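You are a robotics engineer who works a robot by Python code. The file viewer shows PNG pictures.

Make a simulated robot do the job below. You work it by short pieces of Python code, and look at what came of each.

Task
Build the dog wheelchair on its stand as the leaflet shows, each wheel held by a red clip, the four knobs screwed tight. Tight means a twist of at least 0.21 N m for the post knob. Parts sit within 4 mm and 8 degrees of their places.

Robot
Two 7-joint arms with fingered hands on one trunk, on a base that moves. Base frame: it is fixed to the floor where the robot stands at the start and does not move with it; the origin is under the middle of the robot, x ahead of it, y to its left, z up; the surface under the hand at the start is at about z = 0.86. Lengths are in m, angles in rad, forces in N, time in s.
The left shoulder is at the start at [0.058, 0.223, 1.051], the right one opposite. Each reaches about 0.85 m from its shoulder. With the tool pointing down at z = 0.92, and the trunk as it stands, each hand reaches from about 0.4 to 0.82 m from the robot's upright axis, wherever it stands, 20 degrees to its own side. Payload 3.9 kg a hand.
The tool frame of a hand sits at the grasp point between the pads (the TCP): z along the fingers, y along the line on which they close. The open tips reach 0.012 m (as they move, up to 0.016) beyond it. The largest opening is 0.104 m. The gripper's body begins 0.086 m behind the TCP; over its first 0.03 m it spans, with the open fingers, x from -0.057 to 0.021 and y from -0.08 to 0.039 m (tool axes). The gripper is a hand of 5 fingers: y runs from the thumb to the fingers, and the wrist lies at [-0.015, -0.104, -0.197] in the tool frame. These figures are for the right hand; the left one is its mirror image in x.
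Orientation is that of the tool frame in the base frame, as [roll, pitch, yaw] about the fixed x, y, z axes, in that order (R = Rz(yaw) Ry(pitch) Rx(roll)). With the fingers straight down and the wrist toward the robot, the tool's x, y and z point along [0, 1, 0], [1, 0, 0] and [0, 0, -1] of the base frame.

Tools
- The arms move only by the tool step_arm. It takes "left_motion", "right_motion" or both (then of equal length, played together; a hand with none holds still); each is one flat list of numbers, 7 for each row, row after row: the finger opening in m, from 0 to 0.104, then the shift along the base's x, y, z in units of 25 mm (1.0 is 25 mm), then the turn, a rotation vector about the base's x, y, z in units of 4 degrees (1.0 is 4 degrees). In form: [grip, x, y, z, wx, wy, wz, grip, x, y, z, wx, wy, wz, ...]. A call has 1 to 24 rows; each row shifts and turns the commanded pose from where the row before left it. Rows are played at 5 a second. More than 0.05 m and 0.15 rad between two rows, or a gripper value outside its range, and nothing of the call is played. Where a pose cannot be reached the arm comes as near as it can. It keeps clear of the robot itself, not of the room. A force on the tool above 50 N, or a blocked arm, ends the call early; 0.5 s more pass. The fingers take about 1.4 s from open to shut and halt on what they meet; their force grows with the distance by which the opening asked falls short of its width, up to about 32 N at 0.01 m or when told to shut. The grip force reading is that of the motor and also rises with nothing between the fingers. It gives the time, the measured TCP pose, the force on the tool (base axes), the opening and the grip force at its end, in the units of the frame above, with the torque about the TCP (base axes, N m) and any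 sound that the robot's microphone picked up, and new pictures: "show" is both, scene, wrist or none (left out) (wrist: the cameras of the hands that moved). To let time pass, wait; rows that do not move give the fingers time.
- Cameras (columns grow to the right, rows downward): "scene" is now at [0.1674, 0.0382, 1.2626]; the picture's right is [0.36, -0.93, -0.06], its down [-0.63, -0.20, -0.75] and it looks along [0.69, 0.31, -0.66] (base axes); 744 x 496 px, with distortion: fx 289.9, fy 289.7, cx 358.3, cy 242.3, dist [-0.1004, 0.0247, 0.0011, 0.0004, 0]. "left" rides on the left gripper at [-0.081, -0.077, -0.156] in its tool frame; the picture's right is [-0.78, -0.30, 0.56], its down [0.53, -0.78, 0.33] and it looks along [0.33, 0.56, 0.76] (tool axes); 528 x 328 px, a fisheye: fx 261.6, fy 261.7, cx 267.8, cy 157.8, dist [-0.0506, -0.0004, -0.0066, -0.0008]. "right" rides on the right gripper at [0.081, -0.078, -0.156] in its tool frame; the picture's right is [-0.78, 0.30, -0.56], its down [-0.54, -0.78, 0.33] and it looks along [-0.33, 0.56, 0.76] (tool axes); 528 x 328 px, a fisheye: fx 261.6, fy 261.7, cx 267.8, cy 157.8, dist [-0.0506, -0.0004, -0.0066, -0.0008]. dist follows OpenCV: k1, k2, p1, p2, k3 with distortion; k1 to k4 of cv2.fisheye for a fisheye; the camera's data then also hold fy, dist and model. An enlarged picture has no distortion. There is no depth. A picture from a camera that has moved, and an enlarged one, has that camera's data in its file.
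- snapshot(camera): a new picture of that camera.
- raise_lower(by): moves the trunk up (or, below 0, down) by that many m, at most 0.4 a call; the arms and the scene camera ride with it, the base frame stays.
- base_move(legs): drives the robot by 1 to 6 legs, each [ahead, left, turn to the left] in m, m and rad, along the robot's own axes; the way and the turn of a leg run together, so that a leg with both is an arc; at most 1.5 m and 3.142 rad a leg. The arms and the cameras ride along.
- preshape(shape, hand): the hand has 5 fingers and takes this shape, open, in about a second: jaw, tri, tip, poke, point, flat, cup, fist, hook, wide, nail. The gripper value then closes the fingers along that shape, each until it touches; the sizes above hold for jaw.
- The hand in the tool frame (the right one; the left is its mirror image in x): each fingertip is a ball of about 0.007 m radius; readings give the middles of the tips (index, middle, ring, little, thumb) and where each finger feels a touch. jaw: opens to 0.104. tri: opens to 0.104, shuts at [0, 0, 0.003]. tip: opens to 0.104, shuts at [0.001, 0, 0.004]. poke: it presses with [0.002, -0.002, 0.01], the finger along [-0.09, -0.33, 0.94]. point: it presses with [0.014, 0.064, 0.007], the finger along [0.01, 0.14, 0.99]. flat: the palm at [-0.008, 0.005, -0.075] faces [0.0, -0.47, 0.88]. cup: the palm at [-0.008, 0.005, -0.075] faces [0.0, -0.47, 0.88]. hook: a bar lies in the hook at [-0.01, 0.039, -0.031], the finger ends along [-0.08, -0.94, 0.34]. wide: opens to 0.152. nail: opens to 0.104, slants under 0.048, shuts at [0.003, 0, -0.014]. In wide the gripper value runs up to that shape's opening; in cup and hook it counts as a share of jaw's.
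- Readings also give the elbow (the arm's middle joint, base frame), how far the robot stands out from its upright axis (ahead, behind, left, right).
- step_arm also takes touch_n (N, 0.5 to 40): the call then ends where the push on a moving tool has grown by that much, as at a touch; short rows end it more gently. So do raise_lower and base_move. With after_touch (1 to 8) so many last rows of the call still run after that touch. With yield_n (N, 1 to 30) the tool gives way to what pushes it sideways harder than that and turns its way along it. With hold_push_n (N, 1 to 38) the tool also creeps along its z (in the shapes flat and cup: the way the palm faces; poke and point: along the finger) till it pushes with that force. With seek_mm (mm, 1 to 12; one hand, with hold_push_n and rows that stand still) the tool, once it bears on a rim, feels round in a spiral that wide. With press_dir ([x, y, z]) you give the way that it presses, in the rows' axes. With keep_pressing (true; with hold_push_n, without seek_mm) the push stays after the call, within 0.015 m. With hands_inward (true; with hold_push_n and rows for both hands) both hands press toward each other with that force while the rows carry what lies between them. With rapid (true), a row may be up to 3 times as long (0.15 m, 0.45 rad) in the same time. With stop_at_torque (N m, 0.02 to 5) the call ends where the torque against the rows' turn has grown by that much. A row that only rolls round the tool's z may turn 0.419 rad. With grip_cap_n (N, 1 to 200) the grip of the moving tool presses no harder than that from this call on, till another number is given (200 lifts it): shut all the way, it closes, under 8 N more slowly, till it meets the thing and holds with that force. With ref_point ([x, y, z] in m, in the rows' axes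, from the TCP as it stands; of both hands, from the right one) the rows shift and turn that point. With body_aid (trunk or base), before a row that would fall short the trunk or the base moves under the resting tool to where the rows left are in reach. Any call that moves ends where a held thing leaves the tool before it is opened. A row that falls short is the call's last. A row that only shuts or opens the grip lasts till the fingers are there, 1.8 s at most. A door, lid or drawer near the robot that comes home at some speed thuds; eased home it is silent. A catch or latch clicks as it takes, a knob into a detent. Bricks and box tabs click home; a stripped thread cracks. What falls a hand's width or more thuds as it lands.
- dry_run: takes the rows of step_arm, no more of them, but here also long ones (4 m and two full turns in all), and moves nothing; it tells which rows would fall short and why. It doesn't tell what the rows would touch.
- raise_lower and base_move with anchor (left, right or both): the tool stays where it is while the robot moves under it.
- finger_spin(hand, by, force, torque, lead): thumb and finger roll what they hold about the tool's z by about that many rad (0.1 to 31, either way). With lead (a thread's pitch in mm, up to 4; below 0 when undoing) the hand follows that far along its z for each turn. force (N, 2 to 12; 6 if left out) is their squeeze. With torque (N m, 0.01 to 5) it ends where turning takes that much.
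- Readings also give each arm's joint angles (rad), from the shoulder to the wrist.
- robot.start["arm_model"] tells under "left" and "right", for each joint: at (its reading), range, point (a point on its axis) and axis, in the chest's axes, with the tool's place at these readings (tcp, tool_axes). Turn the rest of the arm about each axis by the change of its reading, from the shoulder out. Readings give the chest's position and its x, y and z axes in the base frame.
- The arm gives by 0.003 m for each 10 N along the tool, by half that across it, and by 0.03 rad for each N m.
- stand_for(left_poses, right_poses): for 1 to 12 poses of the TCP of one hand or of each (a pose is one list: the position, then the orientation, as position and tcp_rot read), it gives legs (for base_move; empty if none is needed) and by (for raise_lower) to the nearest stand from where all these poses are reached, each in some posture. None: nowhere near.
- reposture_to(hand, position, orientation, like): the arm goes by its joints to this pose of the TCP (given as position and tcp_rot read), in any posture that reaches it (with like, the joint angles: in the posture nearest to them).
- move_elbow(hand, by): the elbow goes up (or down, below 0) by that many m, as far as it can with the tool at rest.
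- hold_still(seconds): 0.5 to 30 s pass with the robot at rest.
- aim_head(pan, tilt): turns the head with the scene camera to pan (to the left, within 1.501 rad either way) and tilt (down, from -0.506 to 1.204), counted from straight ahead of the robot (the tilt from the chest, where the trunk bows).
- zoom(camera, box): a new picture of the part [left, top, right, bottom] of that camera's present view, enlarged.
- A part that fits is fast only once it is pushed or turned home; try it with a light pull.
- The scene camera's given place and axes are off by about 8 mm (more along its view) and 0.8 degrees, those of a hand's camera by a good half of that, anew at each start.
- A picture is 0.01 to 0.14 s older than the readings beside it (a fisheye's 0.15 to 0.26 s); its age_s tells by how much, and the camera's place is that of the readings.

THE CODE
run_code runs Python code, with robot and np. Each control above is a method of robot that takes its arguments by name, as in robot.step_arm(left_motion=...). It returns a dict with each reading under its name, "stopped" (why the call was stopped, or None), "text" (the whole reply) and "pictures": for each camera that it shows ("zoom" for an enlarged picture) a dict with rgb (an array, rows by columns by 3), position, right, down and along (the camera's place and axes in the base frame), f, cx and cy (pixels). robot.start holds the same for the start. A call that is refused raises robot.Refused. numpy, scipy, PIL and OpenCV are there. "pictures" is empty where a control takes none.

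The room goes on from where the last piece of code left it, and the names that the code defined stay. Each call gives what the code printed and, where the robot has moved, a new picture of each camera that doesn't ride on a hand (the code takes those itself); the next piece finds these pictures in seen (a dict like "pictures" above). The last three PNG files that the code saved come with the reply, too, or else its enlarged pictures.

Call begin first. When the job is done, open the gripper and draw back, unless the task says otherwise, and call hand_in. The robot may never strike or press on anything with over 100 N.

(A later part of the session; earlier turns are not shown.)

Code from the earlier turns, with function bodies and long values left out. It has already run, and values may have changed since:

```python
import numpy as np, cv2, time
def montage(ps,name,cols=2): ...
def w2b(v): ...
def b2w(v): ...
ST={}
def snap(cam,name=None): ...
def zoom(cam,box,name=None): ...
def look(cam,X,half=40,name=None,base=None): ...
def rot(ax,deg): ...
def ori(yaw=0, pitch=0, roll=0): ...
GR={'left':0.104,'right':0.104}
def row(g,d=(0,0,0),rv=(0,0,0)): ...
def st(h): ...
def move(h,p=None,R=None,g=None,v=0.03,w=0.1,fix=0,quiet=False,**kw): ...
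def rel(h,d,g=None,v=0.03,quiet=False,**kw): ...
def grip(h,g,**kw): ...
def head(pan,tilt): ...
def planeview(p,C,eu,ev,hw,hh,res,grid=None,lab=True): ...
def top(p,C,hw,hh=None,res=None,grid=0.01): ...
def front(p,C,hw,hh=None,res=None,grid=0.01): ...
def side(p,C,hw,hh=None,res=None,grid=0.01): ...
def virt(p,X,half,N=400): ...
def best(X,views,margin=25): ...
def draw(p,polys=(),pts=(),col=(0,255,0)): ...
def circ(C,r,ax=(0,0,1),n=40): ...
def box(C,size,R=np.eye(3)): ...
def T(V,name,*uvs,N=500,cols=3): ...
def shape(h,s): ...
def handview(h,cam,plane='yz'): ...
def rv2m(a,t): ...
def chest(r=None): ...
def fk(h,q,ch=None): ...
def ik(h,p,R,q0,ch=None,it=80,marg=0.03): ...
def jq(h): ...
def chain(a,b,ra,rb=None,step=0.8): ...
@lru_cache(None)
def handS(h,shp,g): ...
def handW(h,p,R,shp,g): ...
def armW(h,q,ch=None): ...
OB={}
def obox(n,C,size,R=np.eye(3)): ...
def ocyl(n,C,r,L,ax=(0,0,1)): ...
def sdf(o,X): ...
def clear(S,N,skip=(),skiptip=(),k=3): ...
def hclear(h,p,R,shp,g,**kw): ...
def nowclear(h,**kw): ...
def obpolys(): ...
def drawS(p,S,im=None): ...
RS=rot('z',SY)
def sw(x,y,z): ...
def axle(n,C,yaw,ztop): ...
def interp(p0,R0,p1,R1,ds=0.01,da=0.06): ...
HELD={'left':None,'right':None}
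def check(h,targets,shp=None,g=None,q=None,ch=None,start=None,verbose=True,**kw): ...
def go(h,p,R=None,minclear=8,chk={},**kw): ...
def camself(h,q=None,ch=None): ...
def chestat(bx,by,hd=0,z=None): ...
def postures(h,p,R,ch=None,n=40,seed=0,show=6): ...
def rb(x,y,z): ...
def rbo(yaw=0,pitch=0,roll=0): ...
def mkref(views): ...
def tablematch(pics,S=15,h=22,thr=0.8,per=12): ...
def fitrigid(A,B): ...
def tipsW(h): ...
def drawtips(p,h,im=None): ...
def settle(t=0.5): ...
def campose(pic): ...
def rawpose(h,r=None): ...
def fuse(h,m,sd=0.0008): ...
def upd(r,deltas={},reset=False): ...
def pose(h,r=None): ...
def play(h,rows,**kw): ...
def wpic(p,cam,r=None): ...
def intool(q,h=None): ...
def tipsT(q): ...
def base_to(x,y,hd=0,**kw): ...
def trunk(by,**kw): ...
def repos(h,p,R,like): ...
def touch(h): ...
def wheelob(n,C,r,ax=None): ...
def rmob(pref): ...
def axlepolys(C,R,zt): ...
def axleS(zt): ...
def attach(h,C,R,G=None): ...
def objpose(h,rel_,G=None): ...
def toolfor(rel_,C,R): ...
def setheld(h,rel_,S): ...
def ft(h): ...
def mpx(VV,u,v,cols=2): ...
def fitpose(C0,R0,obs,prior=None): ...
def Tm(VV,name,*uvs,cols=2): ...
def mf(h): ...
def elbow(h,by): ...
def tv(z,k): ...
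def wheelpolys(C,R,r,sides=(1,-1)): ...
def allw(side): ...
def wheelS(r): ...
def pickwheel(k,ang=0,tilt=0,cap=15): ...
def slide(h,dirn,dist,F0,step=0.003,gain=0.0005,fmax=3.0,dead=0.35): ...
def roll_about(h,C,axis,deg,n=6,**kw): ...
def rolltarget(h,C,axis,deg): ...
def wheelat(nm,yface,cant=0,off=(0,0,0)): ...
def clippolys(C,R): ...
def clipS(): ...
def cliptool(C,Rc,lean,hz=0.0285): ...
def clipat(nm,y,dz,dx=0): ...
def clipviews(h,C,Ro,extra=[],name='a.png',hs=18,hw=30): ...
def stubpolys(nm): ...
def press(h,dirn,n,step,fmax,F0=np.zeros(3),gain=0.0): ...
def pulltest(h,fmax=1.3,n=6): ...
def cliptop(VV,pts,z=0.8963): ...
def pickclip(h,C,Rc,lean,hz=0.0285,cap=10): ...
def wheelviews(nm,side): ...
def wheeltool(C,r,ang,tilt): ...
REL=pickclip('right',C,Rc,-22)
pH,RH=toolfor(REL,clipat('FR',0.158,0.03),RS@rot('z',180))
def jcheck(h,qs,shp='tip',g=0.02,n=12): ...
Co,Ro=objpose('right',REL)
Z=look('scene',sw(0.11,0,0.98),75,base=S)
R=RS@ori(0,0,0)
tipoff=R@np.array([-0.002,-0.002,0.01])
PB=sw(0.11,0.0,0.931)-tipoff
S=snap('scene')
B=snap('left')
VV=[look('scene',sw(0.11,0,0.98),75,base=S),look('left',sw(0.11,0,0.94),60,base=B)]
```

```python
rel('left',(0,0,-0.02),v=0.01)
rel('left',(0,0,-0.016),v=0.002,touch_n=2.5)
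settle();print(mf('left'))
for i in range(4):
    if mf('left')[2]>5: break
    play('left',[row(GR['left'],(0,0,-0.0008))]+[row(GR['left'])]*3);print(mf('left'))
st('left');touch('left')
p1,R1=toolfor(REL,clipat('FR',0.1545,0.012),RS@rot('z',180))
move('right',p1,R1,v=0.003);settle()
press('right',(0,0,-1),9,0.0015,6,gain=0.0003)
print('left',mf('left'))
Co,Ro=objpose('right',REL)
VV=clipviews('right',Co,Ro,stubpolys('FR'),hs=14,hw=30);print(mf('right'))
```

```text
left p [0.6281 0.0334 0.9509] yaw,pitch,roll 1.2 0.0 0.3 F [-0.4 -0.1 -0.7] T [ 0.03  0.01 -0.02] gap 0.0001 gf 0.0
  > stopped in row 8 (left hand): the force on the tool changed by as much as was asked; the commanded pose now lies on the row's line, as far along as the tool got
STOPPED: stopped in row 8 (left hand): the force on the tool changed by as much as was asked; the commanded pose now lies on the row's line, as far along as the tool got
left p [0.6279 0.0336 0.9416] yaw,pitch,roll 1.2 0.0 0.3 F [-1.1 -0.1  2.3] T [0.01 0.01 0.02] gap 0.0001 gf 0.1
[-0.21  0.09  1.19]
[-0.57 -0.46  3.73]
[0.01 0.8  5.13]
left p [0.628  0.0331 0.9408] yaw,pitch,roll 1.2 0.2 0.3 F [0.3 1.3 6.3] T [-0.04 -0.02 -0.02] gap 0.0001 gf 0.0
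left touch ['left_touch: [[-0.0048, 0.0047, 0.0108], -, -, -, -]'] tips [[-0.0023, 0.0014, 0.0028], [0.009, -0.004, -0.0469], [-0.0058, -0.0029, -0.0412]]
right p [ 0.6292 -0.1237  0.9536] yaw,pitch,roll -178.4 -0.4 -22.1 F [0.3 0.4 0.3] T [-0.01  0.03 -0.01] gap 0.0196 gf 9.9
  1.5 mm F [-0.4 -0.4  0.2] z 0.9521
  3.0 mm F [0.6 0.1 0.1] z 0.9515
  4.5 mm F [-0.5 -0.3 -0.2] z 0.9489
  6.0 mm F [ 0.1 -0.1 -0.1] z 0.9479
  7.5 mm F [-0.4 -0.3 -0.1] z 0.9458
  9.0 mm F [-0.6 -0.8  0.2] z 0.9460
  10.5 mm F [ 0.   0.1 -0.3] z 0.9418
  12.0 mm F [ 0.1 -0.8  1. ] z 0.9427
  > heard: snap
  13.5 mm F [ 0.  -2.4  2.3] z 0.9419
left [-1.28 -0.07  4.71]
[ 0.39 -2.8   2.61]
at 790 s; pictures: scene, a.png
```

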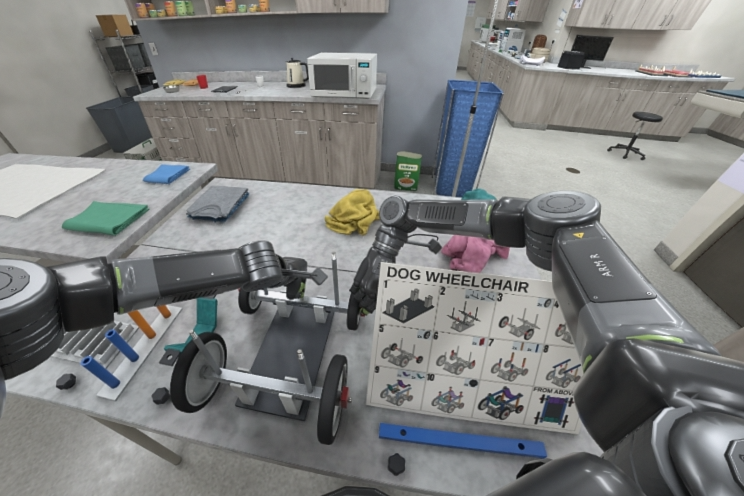

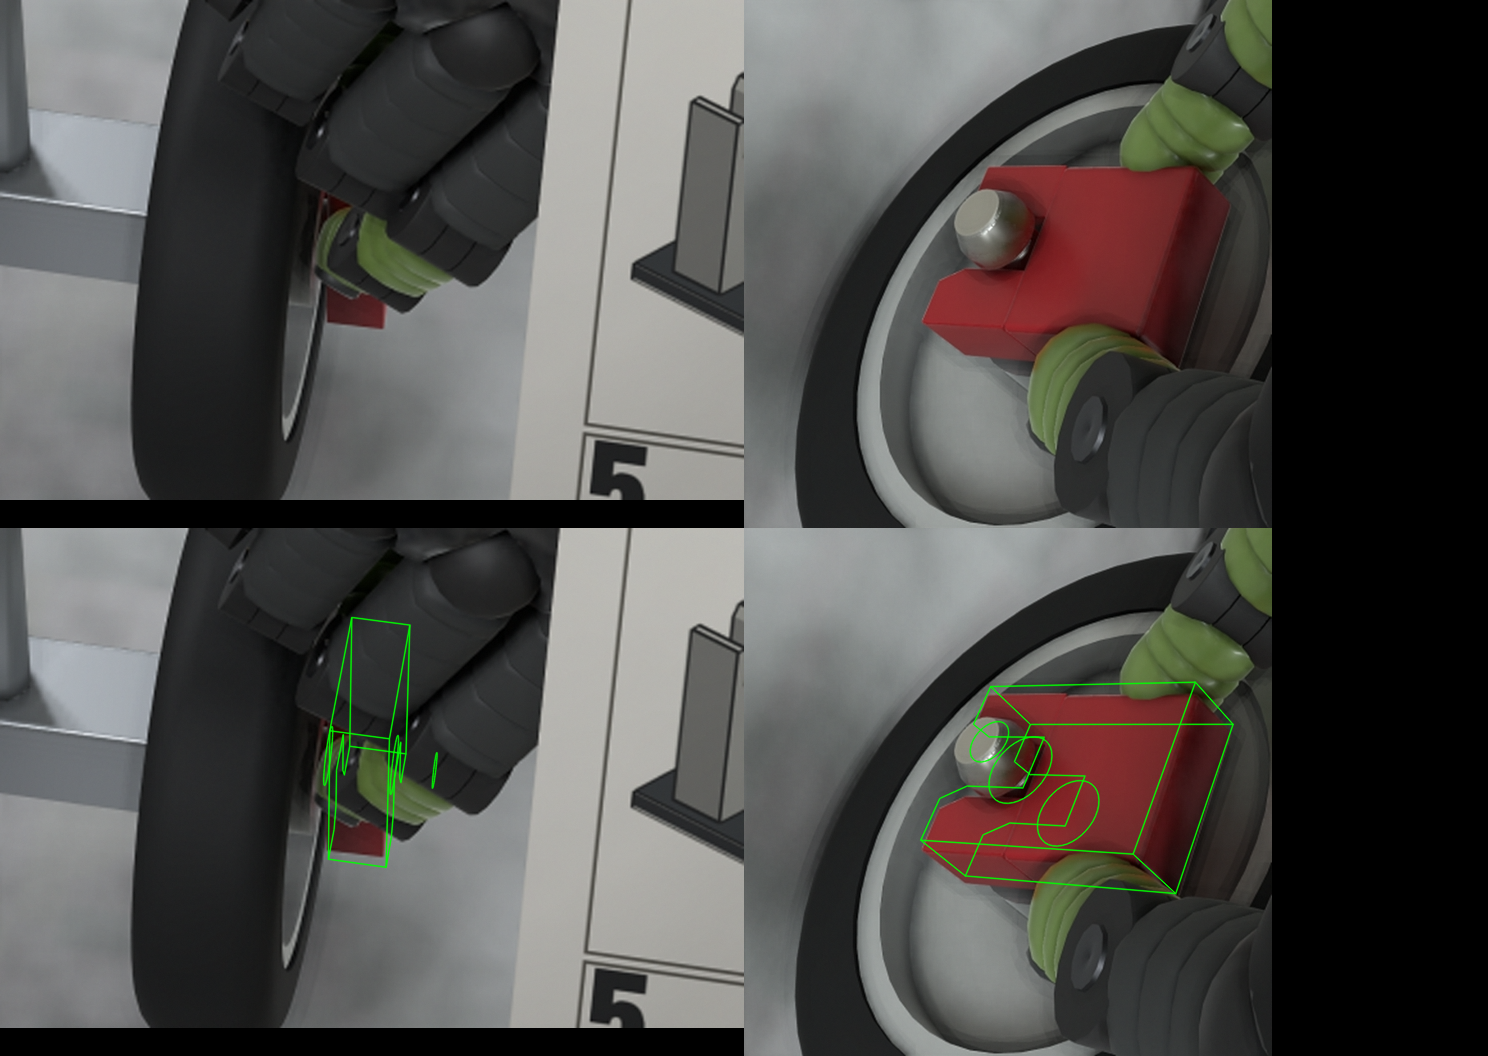

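```python
rel('right',(0,-0.0008,0),quiet=True)
print(pulltest('right'))
grip('right',0.04);HELD['right']=None
rel('right',(0,-0.004,0.01),v=0.005)
rel('left',(0,0,0.01),v=0.004)
p,R=pose('right');go('right',pH+[0.035,0,0.06],R,v=0.015,minclear=0)
p,R=pose('left');go('left',p+[0,0,0.22],R,chk=dict(g=0.0),minclear=5)
settle();B=snap('right');S=snap('scene')
X=clipat('FR',0.1532,0.018)
VV=[look('right',X,45,base=B),look('scene',X,20,base=S)]
montage(VV+[draw(v,clippolys(clipat('FR',0.1532,0),RS)) for v in VV],'a.png')
print([k for k in OB if k.startswith('clip')],OB['clipFL'])
```

```text
pull 1 [-0.4 -1.4  1.5]
  pull 2 [ 0.3 -1.  -1.3]
  pull 3 [ 0.1  0.6 -2.4]
True
right p [ 0.6287 -0.1244  0.9425] yaw,pitch,roll -178.4 -0.3 -22.1 F [1.5 0.  0. ] T [ 0.02 -0.01  0.02] gap 0.0406 gf 0.1
right p [ 0.6285 -0.1285  0.9521] yaw,pitch,roll -178.4 -0.3 -22.1 F [-0.4  0.5  0.1] T [-0.01  0.    0.02] gap 0.0406 gf 0.1
left p [0.6285 0.0326 0.9498] yaw,pitch,roll 1.1 -0.0 0.3 F [0.1 0.2 0. ] T [ 0.01 -0.    0.  ] gap 0.0001 gf 0.1
right p [ 0.6648 -0.1273  1.0322] yaw,pitch,roll -178.4 -0.3 -22.1 F [ 1.6 -0.   0. ] T [ 0.05 -0.    0.  ] gap 0.0406 gf 0.1
left p [0.6275 0.0328 1.1692] yaw,pitch,roll 1.0 -0.1 0.3 F [ 0.1  0.7 -0.4] T [-0.02 -0.   -0.01] gap 0.0001 gf 0.2
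['clipNR', 'clipNL', 'clipFL'] ('box', array([0.6224, 0.1848, 0.9282]), array([0.012 , 0.005 , 0.0177]), array([[ 0.9998, -0.0218,  0.    ],
       [ 0.0218,  0.9998,  0.    ],
       [ 0.    ,  0.    ,  1.    ]]))
at 803 s; pictures: scene, a.png
```

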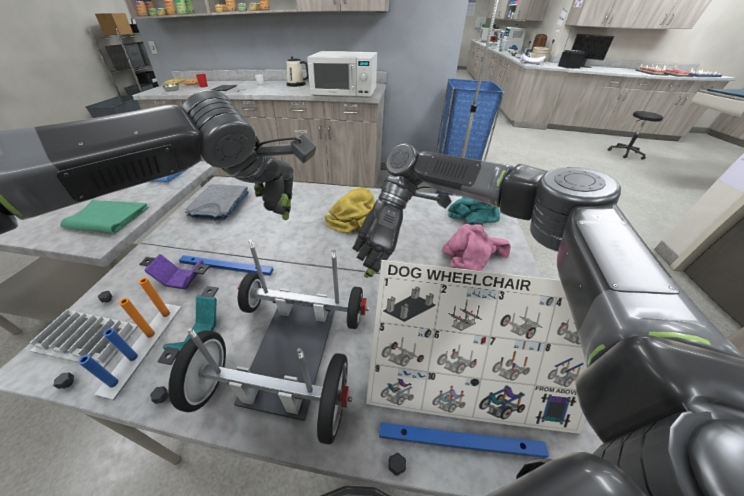

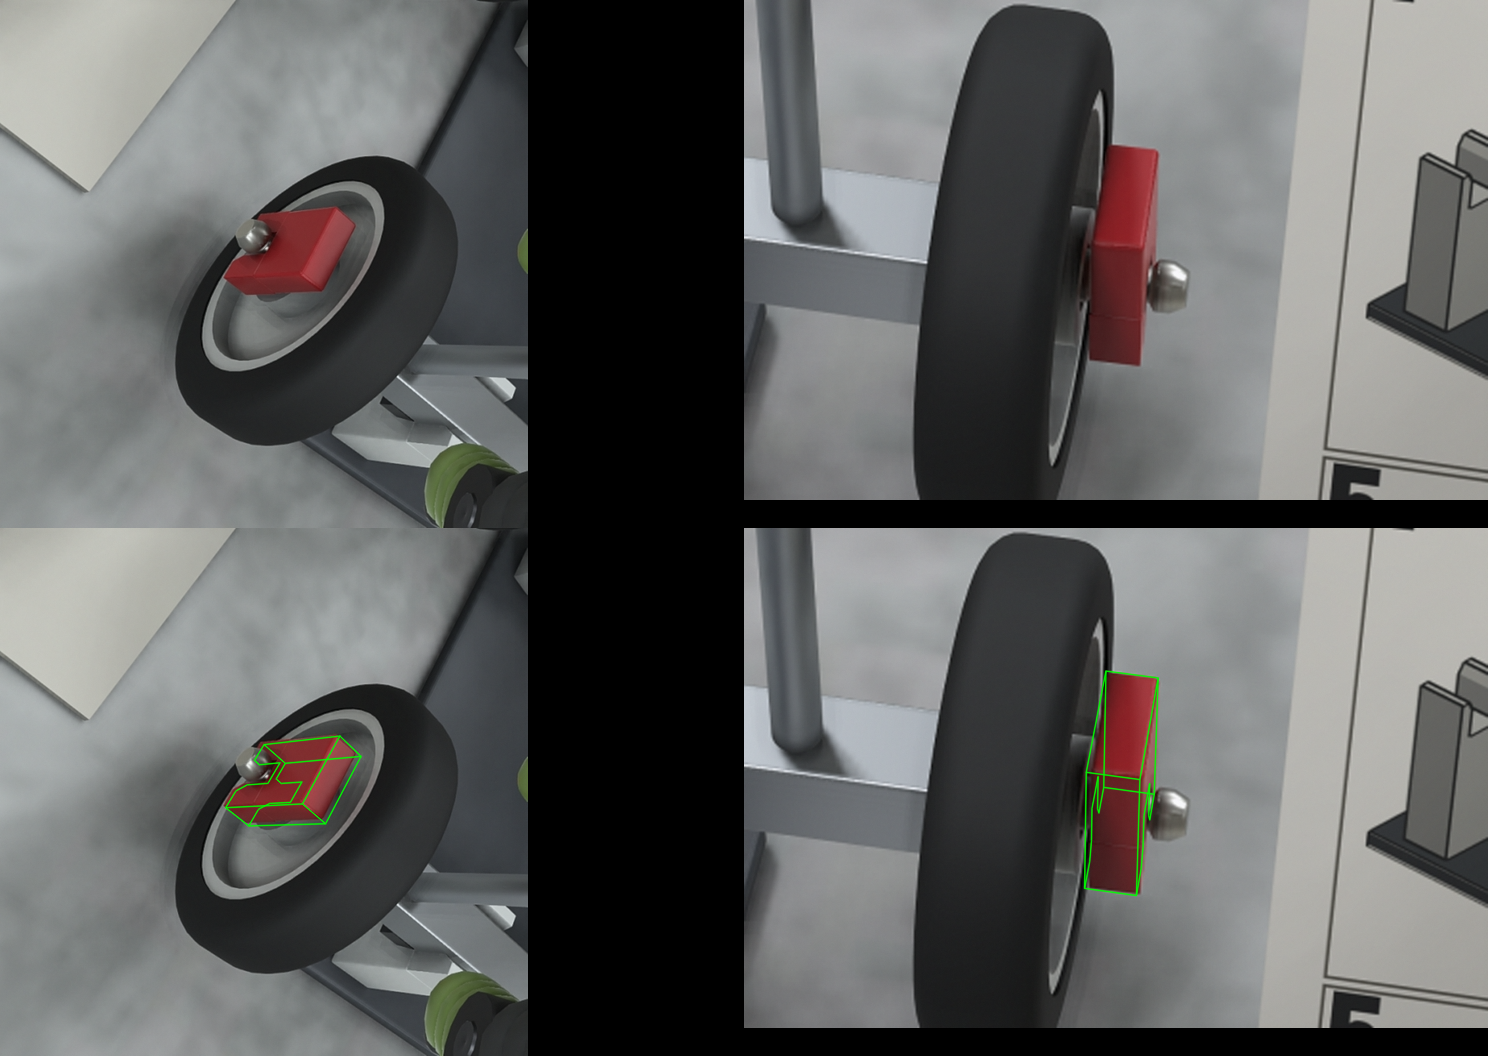

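```python
obox('clipFR',clipat('FR',0.1532,0.0177),(0.024,0.01,0.0355),RS)
p,R=pose('left');go('left',[0.42,0.3,1.28],R)
p,R=pose('right');go('right',pH+[0.045,0,0.2],R,v=0.025)
qs2=[[1.84,0.78,-1.72,1.35,2.3,-1.0,-2.25],[1.75,1.0,-1.45,1.7,1.9,-0.95,-0.9],[1.85,1.1,-1.45,1.9,1.7,-1.1,-0.1]]
jcheck('right',qs2)
for q in qs2:
    p,R,_,_=fk('right',np.array(q));repos('right',p,R,np.array(q));print(camself('right'),nowclear('right'))
settle();S=snap('scene')
Z=[zoom('scene',b) for b in ([478,335,550,383],[528,338,600,386],[372,368,444,416],[424,372,496,420],[472,378,544,426],[520,382,592,430])]
montage(Z[:4],'a.png');montage(Z[4:],'b.png')
```

```text
left p [0.4201 0.2998 1.2788] yaw,pitch,roll 1.0 0.1 0.2 F [-1.   0.2  0. ] T [ 0.    0.01 -0.02] gap 0.0001 gf 0.0
right p [ 0.6747 -0.1279  1.1717] yaw,pitch,roll -178.4 -0.4 -21.9 F [ 0.  -0.2 -0.7] T [-0.01  0.02 -0.02] gap 0.0406 gf 0.0
[ 0.736 -0.04   1.194] [ 0.5   0.64 -0.58] hand (75, 'leaf', 'tipF') arm (149, 'leaf', 'upper')  cam 11
[ 0.69  -0.102  1.213] [ 0.4   0.28 -0.87] hand (106, 'A2postR', 'finger') arm (128, 'leaf', 'upper')  cam 28
[ 0.649 -0.15   1.225] [ 0.2   0.09 -0.98] hand (106, 'leaf', 'tipT') arm (128, 'leaf', 'upper')  cam 39
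None [ 1.765  0.789 -1.595  1.351  2.21  -1.045 -2.206]
right p [ 0.7362 -0.0419  1.1923] yaw,pitch,roll 179.8 -30.2 -47.6 F [0.5 0.3 0. ] T [-0.04  0.02 -0.01] gap 0.0407 gf 0.0
36 ([(101, 'A2postR', 'finger'), (137, 'leaf', 'palm'), (182, 'A2postL', 'tipF')], [(134, 'leaf', 'upper'), (269, 'A2postR', 'fore'), (272, 'leafgusset', 'upper')])
None [ 1.698  1.    -1.375  1.7    1.873 -0.984 -0.892]
right p [ 0.69   -0.1021  1.2131] yaw,pitch,roll 109.1 7.6 -28.5 F [0.9 0.2 0.5] T [ 0.01 -0.01 -0.03] gap 0.0407 gf 0.1
38 ([(122, 'A2postR', 'tipF'), (136, 'leaf', 'tipT'), (224, 'A2postL', 'tipF')], [(119, 'leaf', 'upper'), (290, 'leafgusset', 'upper'), (304, 'A2postR', 'fore')])
None [ 1.827  1.105 -1.421  1.906  1.693 -1.114 -0.098]
right p [ 0.6487 -0.151   1.2231] yaw,pitch,roll 80.6 6.9 -10.4 F [-0.6 -0.2  0.4] T [-0.04 -0.01  0.05] gap 0.0407 gf 0.0
48 ([(102, 'leaf', 'tipT'), (137, 'A2postR', 'tipF'), (202, 'leafgusset', 'tipT')], [(140, 'leaf', 'upper'), (305, 'leafgusset', 'upper'), (328, 'wNR', 'upper')])
at 815 s; pictures: scene, a.png, b.png
```

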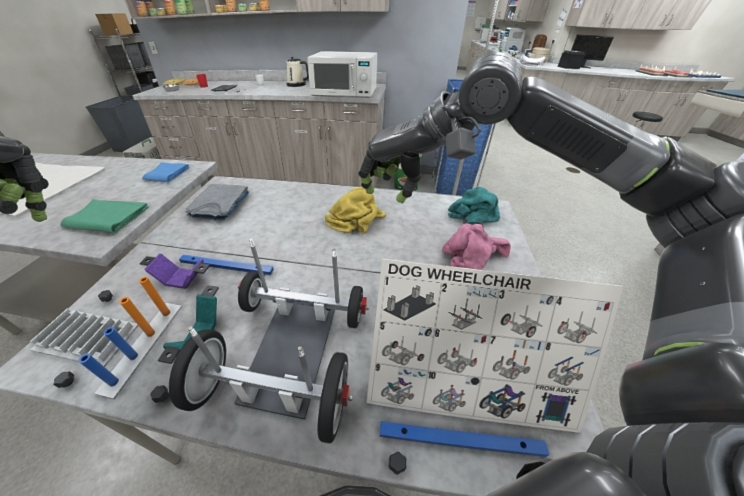

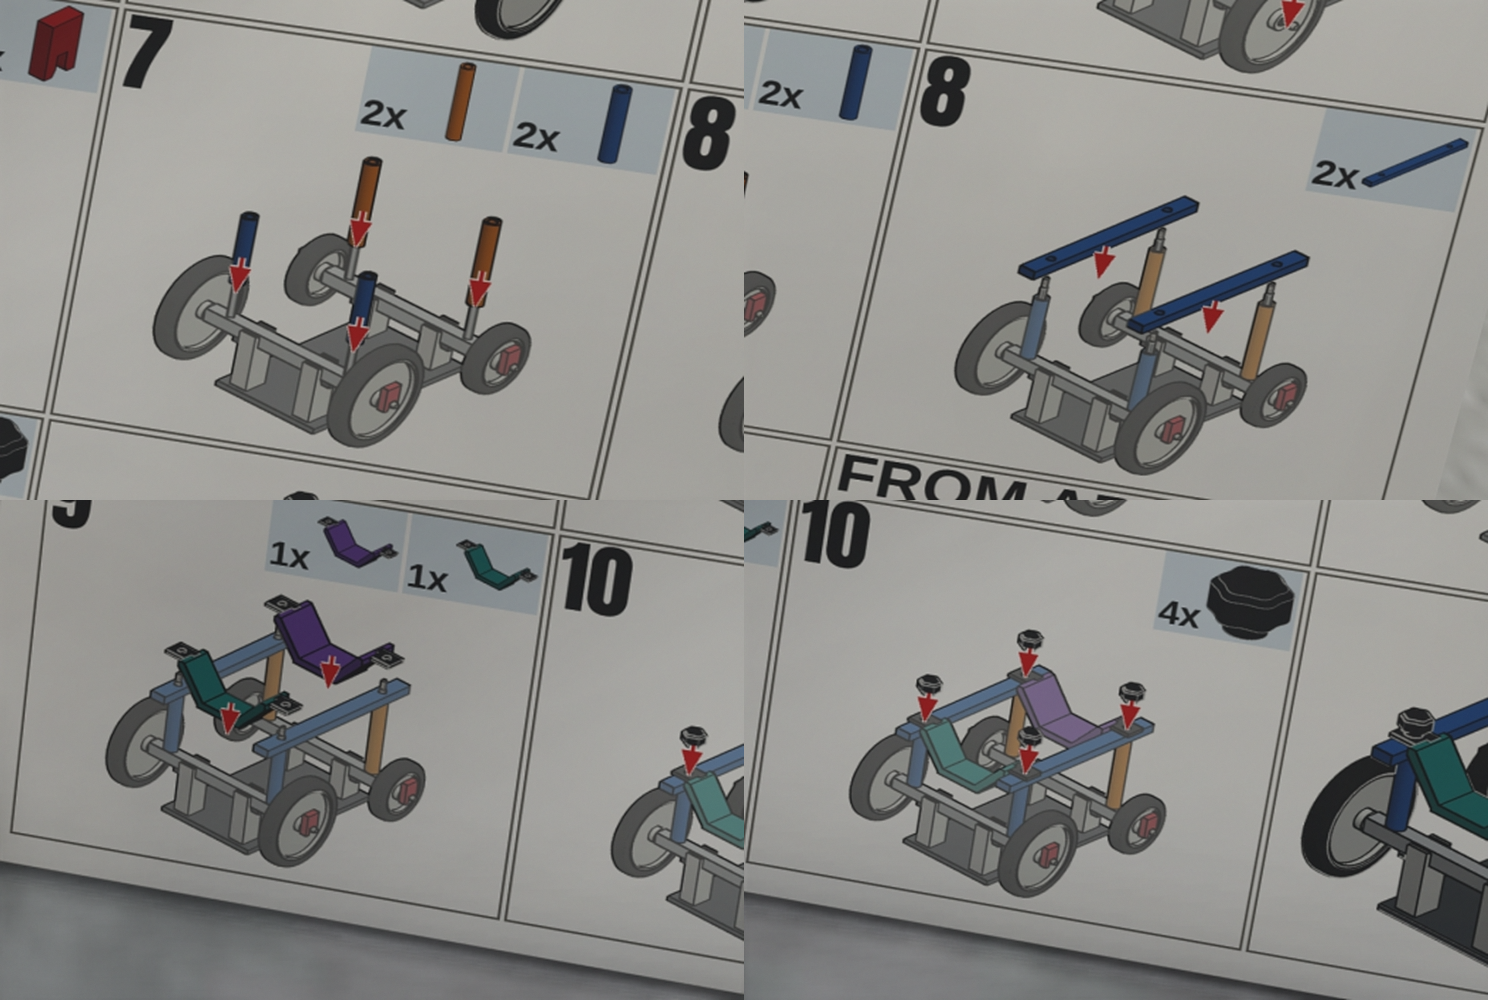

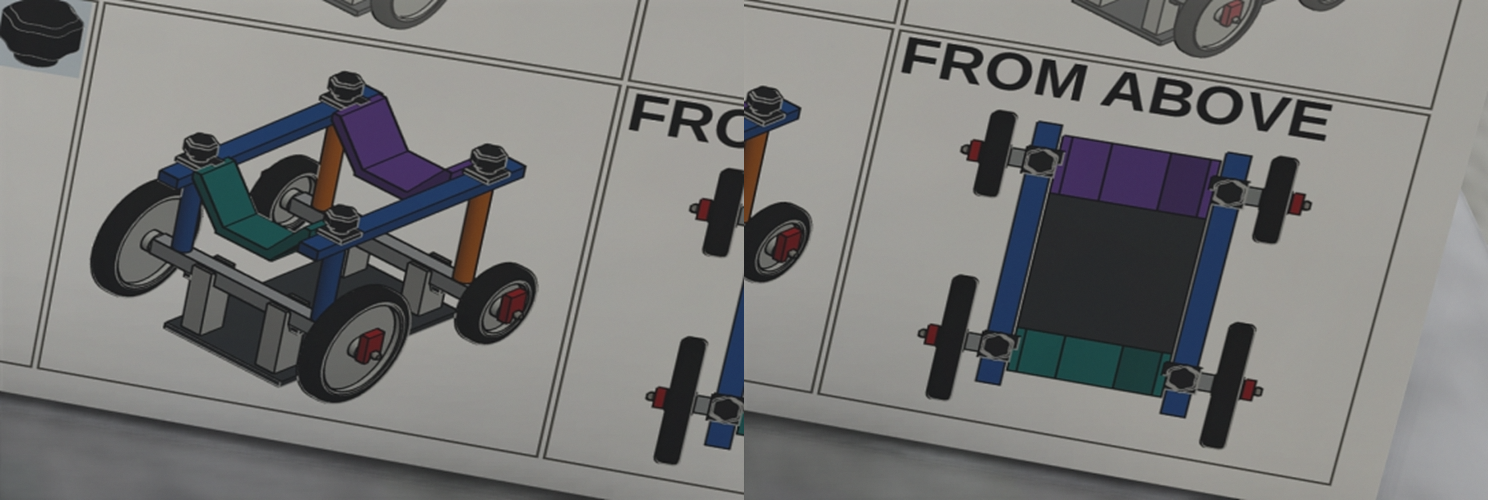

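```python
go('right',rb(0.36,-0.33,1.3),rbo(25,0,0))
print(jq('right'),b2w(ST['right_elbow']))
shape('left','tri');grip('left',0.05)
go('left',rb(0.36,0.36,1.3),rbo(-20,0,0))
base_to(0.06,-0.1,30);base_to(0.08,0.06,0)
S=head(0.25,0.8)
print({k:(v[1].round(4),v[2]) for k,v in OB.items() if k.startswith(('tube','A1post','A2post'))})
Z=[look('scene',np.array([0.39,0.385,0.94]),38,base=S),look('scene',np.array([0.515,0.388,0.95]),38,base=S)]
montage(Z+[draw(z,obpolys()) for z in Z],'a.png')
```

```text
right p [ 0.6091 -0.3046  1.3004] yaw,pitch,roll 55.4 0.4 0.1 F [-0.4 -0.9  0.1] T [ 0.05  0.02 -0.03] gap 0.0407 gf 0.1
[ 2.047  1.365 -1.276  1.953  1.829 -1.588  0.251] [ 0.4737 -0.6211  1.3074]
left p [0.4193 0.2985 1.2776] yaw,pitch,roll 1.0 0.1 0.3 F [ 0.2  0.7 -1. ] T [ 0.02  0.   -0.02] gap 0.0497 gf 0.0
left p [0.2622 0.2923 1.3001] yaw,pitch,roll 10.1 -0.1 0.1 F [-0.2  0.3  0. ] T [-0.01 -0.01  0.01] gap 0.0497 gf 0.0
base [ 0.0607 -0.093 ] 30.2 None
base [0.0821 0.0551] -0.3 None
{'tubeB1': (array([0.3584, 0.3849, 0.9185]), (0.01, 0.05249999999999999)), 'tubeB2': (array([0.4217, 0.3865, 0.9185]), (0.01, 0.05249999999999999)), 'tubeO1': (array([0.4844, 0.3882, 0.931 ]), (0.01, 0.065)), 'tubeO2': (array([0.5472, 0.3892, 0.931 ]), (0.01, 0.065)), 'A1postL': (array([0.4039, 0.1168, 1.025 ]), (0.0055, 0.06899999999999999)), 'A1postR': (array([ 0.4078, -0.0632,  1.025 ]), (0.0055, 0.06899999999999999)), 'A2postL': (array([0.6238, 0.1216, 1.0125]), (0.0055, 0.08149999999999999)), 'A2postR': (array([ 0.6277, -0.0584,  1.0125]), (0.0055, 0.08149999999999999))}
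at 829 s; pictures: scene, a.png
```

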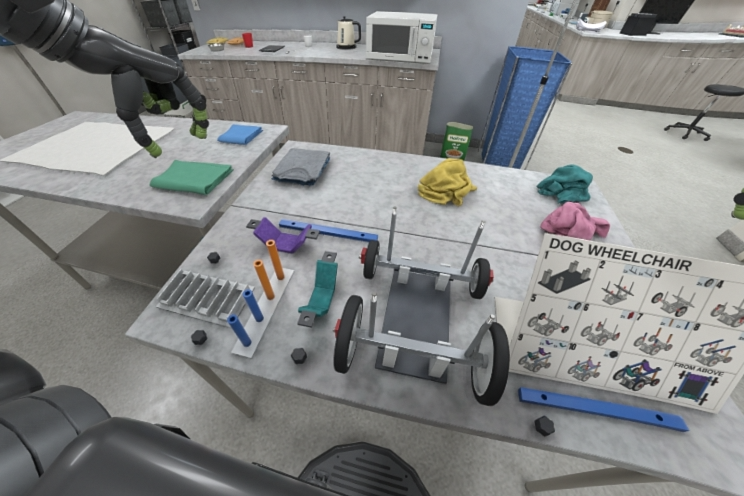

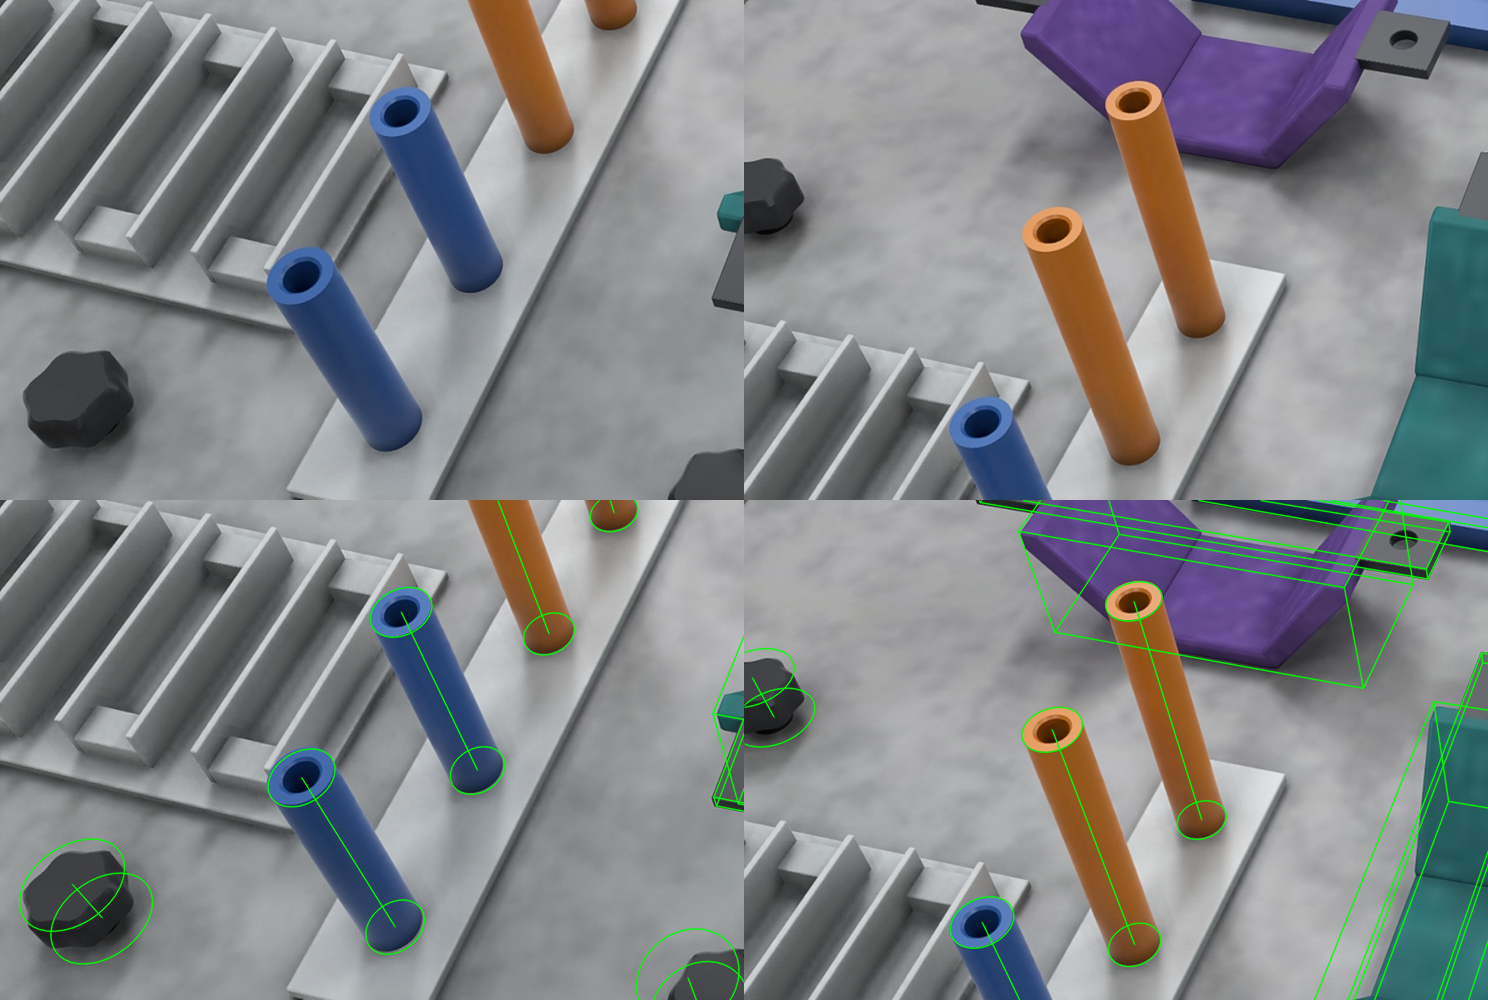

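```python
PS={'NL':sw(-0.11,0.09,1.094),'NR':sw(-0.11,-0.09,1.094),'FL':sw(0.11,0.09,1.094),'FR':sw(0.11,-0.09,1.094)}
def postpolys(P): return [circ(P,0.003),circ(P-[0,0,0.0015],0.004),circ(P-[0,0,0.015],0.005)]
Z=[look('scene',PS[k]-[0,0,0.012],16,base=S) for k in('FL','FR','NL','NR')]
montage([draw(z,postpolys(PS[k])) for z,k in zip(Z,('FL','FR','NL','NR'))],'a.png')
TB={'O2':(np.array([0.5472,0.3892,0.996]),0.13),'O1':(np.array([0.4844,0.3882,0.996]),0.13),'B2':(np.array([0.4217,0.3865,0.971]),0.105),'B1':(np.array([0.3584,0.3849,0.971]),0.105)}
for yaw in (0,-25,-45):
    R=ori(yaw);P=TB['O2'][0]-[0,0,0.012]
    print(yaw,hclear('left',P,R,'tri',0.04,skip=('tubeO2',)))
    check('left',[(P+[0,0,0.2],R),(P,R),(P+[0,0,0.25],R),(PS['FR']+[0,0,0.14],R),(PS['FR']+[0,0,-0.045],R)],g=0.04,skip=('tubeO2','A2postR'))
```

```text
0 [(9, 'tubeO1', 'thumb'), (75, 'purple', 'tipF'), (76, 'tubeB2', 'thumb')]
 to [0.547 0.389 1.184] ik True hand (179, 'tubeO1', 'tipT') arm (324, 'tubeB1', 'upper')  cam 48 q [ 2.04  1.24 -1.76  1.93  1.39 -1.26  0.73]
 to [0.547 0.389 0.984] ik True hand (9, 'tubeO1', 'thumb') arm (149, 'tubeO1', 'fore')  cam 48 q [ 1.67  1.25 -1.97  1.96  0.92 -0.84  1.01]
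 to [0.547 0.389 1.234] ik True hand (12, 'tubeO1', 'thumb') arm (158, 'tubeO1', 'fore')  cam 48 q [ 2.12  1.2  -1.71  1.86  1.47 -1.36  0.68]
 to [ 0.628 -0.058  1.234] ik True hand (129, 'A2postL', 'tipF') arm (254, 'A1postL', 'upper')  cam 48 q [ 2.   -0.09 -1.69  1.07  1.43 -1.39  1.19]
 to [ 0.628 -0.058  1.049] ik True hand (73, 'wFR', 'tipF') arm (142, 'A2postR', 'fore')  cam 48 q [ 1.74 -0.08 -1.89  1.22  1.19 -1.18  1.46]
-25 [(15, 'tubeO1', 'thumb'), (74, 'purple', 'tipF'), (80, 'tubeB2', 'thumb')]
 to [0.547 0.389 1.184] ik True hand (180, 'tubeO1', 'tipT') arm (323, 'tubeB1', 'upper')  cam 48 q [ 2.    1.27 -1.73  1.81  1.68 -1.14  0.12]
 to [0.547 0.389 0.984] ik True hand (15, 'tubeO1', 'thumb') arm (153, 'tubeO1', 'fore')  cam 48 q [ 1.65  1.28 -1.94  1.84  1.39 -0.64  0.21]
 to [0.547 0.389 1.234] ik True hand (18, 'tubeO1', 'thumb') arm (163, 'tubeO1', 'fore')  cam 48 q [ 2.08  1.23 -1.68  1.74  1.74 -1.26  0.11]
 to [ 0.628 -0.058  1.234] ik True hand (129, 'A2postL', 'tipF') arm (262, 'A1postL', 'upper')  cam 48 q [ 1.99  0.02 -1.69  1.14  1.58 -1.15  0.75]
 to [ 0.628 -0.058  1.049] ik True hand (70, 'wFR', 'tipF') arm (142, 'A2postR', 'fore')  cam 48 q [ 1.75  0.03 -1.9   1.29  1.28 -0.9   1.02]
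-45 [(26, 'tubeO1', 'thumb'), (77, 'purple', 'tipF'), (82, 'teal', 'tipF')]
 to [0.547 0.389 1.184] ik True hand (181, 'tubeO1', 'tipT') arm (320, 'tubeB1', 'upper')  cam 46 q [ 1.96  1.24 -1.7   1.66  1.94 -1.18 -0.37]
 to [0.547 0.389 0.984] ik True hand (26, 'tubeO1', 'thumb') arm (160, 'tubeO1', 'fore')  cam 46 q [ 1.6   1.25 -1.87  1.69  1.86 -0.7  -0.52]
 to [0.547 0.389 1.234] ik True hand (28, 'tubeO1', 'thumb') arm (169, 'tubeO1', 'fore')  cam 45 q [ 2.04  1.19 -1.66  1.59  1.98 -1.3  -0.35]
 to [ 0.628 -0.058  1.234] ik True hand (129, 'A2postL', 'tipF') arm (262, 'A1postL', 'upper')  cam 45 q [ 1.97  0.05 -1.7   1.08  1.81 -1.04  0.28]
 to [ 0.628 -0.058  1.049] ik True hand (68, 'wFR', 'tipF') arm (142, 'A2postR', 'fore')  cam 48 q [ 1.73  0.07 -1.9   1.24  1.55 -0.73  0.48]
at 829 s; pictures: a.png
```

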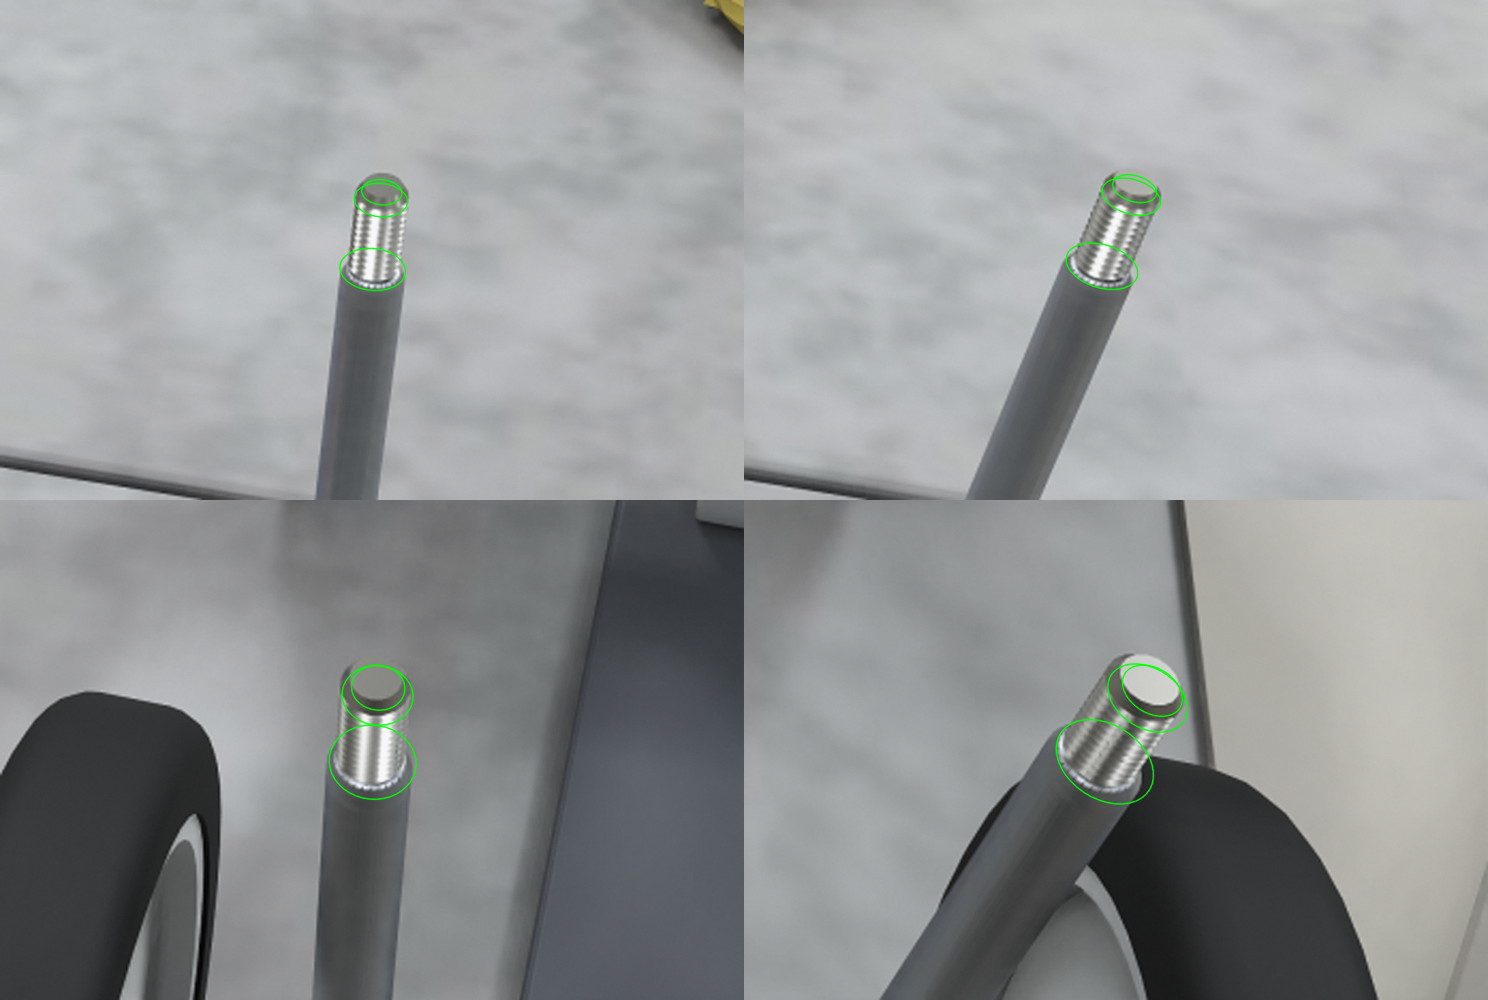

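```python
def tubepolys(Tp,R,L):
    a=R[:,2];out=[circ(Tp,0.01,a),circ(Tp,0.006,a),circ(Tp-a*L,0.01,a),np.array([Tp,Tp-a*L])]
    return out
def tubeS(L): return chain((0,0,-0.01),(0,0,-L+0.01),0.01)
RT0=ori(-25)
def tubetool(Tp,R=RT0,depth=0.008): return Tp-[0,0,depth]-R@np.array([0,0.001,0])
Tp,L=TB['O2'];P=tubetool(Tp)
grip('left',0.042)
go('left',P+[0,0,0.2],RT0)
go('left',P+[0,0,0.03],RT0)
move('left',P,RT0,v=0.008)
settle();S=snap('scene');B=snap('left')
VV=[look('scene',Tp-[0,0,0.01],22,base=S),look('left',Tp-[0,0,0.01],55,base=B)]
montage(VV+[drawtips(dict(v,rgb=draw(v,tubepolys(Tp,np.eye(3),L))),'left') for v in VV],'a.png');ft('left');print(mf('left'))
```

```text
left p [0.4415 0.4123 1.2997] yaw,pitch,roll -20.0 0.1 -0.1 F [-0.   0.3 -0.7] T [-0.07  0.02 -0.03] gap 0.0421 gf 0.1
left p [0.5481 0.3897 1.1883] yaw,pitch,roll -24.9 -0.3 -0.1 F [0.  0.1 1.1] T [ 0.02  0.01 -0.03] gap 0.0424 gf 0.1
left p [0.5467 0.3894 1.0174] yaw,pitch,roll -25.1 0.3 -0.1 F [-0.  -0.1  0.1] T [0.01 0.03 0.04] gap 0.0424 gf 0.0
left p [0.5458 0.3896 0.9882] yaw,pitch,roll -25.0 0.0 0.2 F [ 0.9 -0.   0. ] T [0.05 0.03 0.01] gap 0.0424 gf 0.3
t 835.5 I [-8.3 28.1  3.9] M [ 7.6 28.6  3.4] T [  0.3 -28.9   2.6] gf 0.1 F [ 0.7 -0.1 -1.2]
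[0.41 0.36 0.43]
at 836 s; pictures: scene, a.png
```

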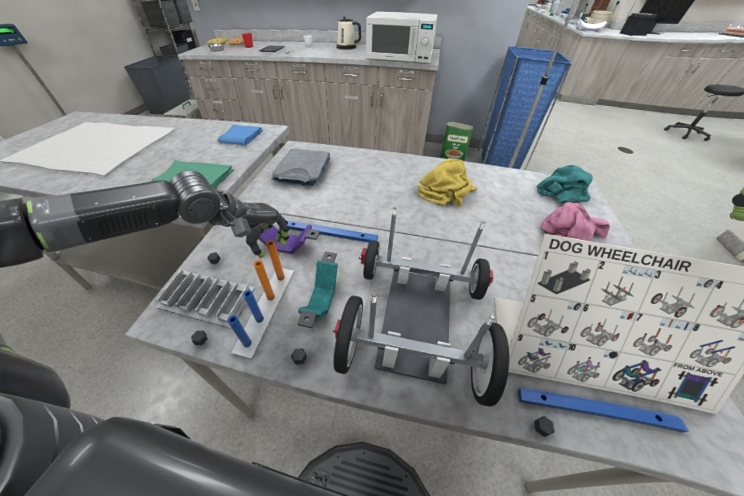

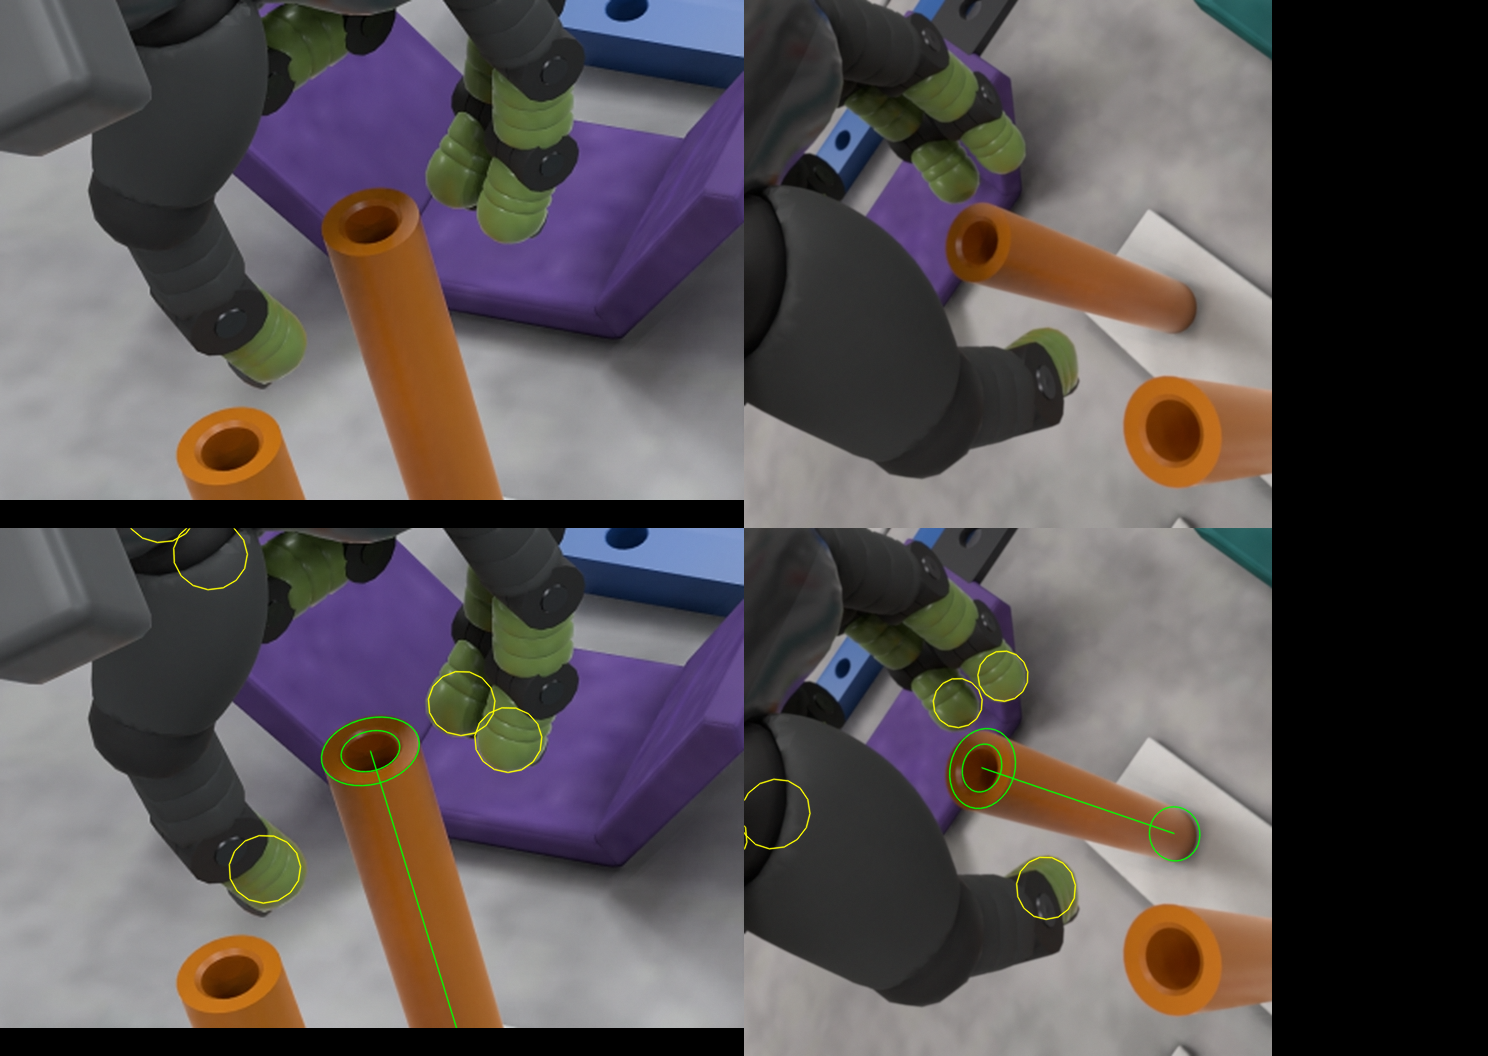

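```python
grip('left',0.024,grip_cap_n=7)
grip('left',0.0,grip_cap_n=7);ft('left');touch('left')
REL=attach('left',Tp,np.eye(3));setheld('left',REL,tubeS(L));rmob('tubeO2')
for i in range(3):
    play('left',[row(0,(0,0,0.003))]*2+[row(0)]*3);print(mf('left'))
Co,Ro=objpose('left',REL)
def tubeviews(h,Co,Ro,L,X=None,extra=[],hs=40,hw=55):
    settle();S=snap('scene');B=snap(h);X=Co-Ro[:,2]*L/2 if X is None else X
    VV=[look('scene',X,hs,base=S),look(h,X,hw,base=B)]
    montage(VV+[draw(v,tubepolys(Co,Ro,L)+extra) for v in VV],'a.png');return VV
VV=tubeviews('left',Co,Ro,L)
```

```text
left p [0.5453 0.389  0.9884] yaw,pitch,roll -25.0 0.1 0.2 F [ 0.5 -0.4 -0.7] T [ 0.04 -0.02  0.  ] gap 0.0252 gf 0.0
left p [0.5453 0.389  0.9884] yaw,pitch,roll -25.0 0.1 0.2 F [-0.5  0.2  0.7] T [-0.01 -0.02 -0.01] gap 0.0143 gf 5.5
t 838.7 I [-9.2 10.6  3.9] M [ 8.  13.8  3.4] T [ -0.9 -15.7   3. ] gf 5.5 F [-0.5  0.2  0.7]
left touch ['left_touch: [[-0.0046, 0.0071, 0.0046], [0.0064, 0.0078, 0.0039], -, -, [-0.0005, -0.0103, 0.0027]]'] tips [[-0.0092, 0.0106, 0.0039], [0.008, 0.0138, 0.0034], [-0.0009, -0.0157, 0.003]]
[ 0.08  0.18 -0.5 ]
[ 0.15  0.19 -0.45]
[-0.12  0.12 -0.95]
at 843 s; pictures: scene, a.png
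```

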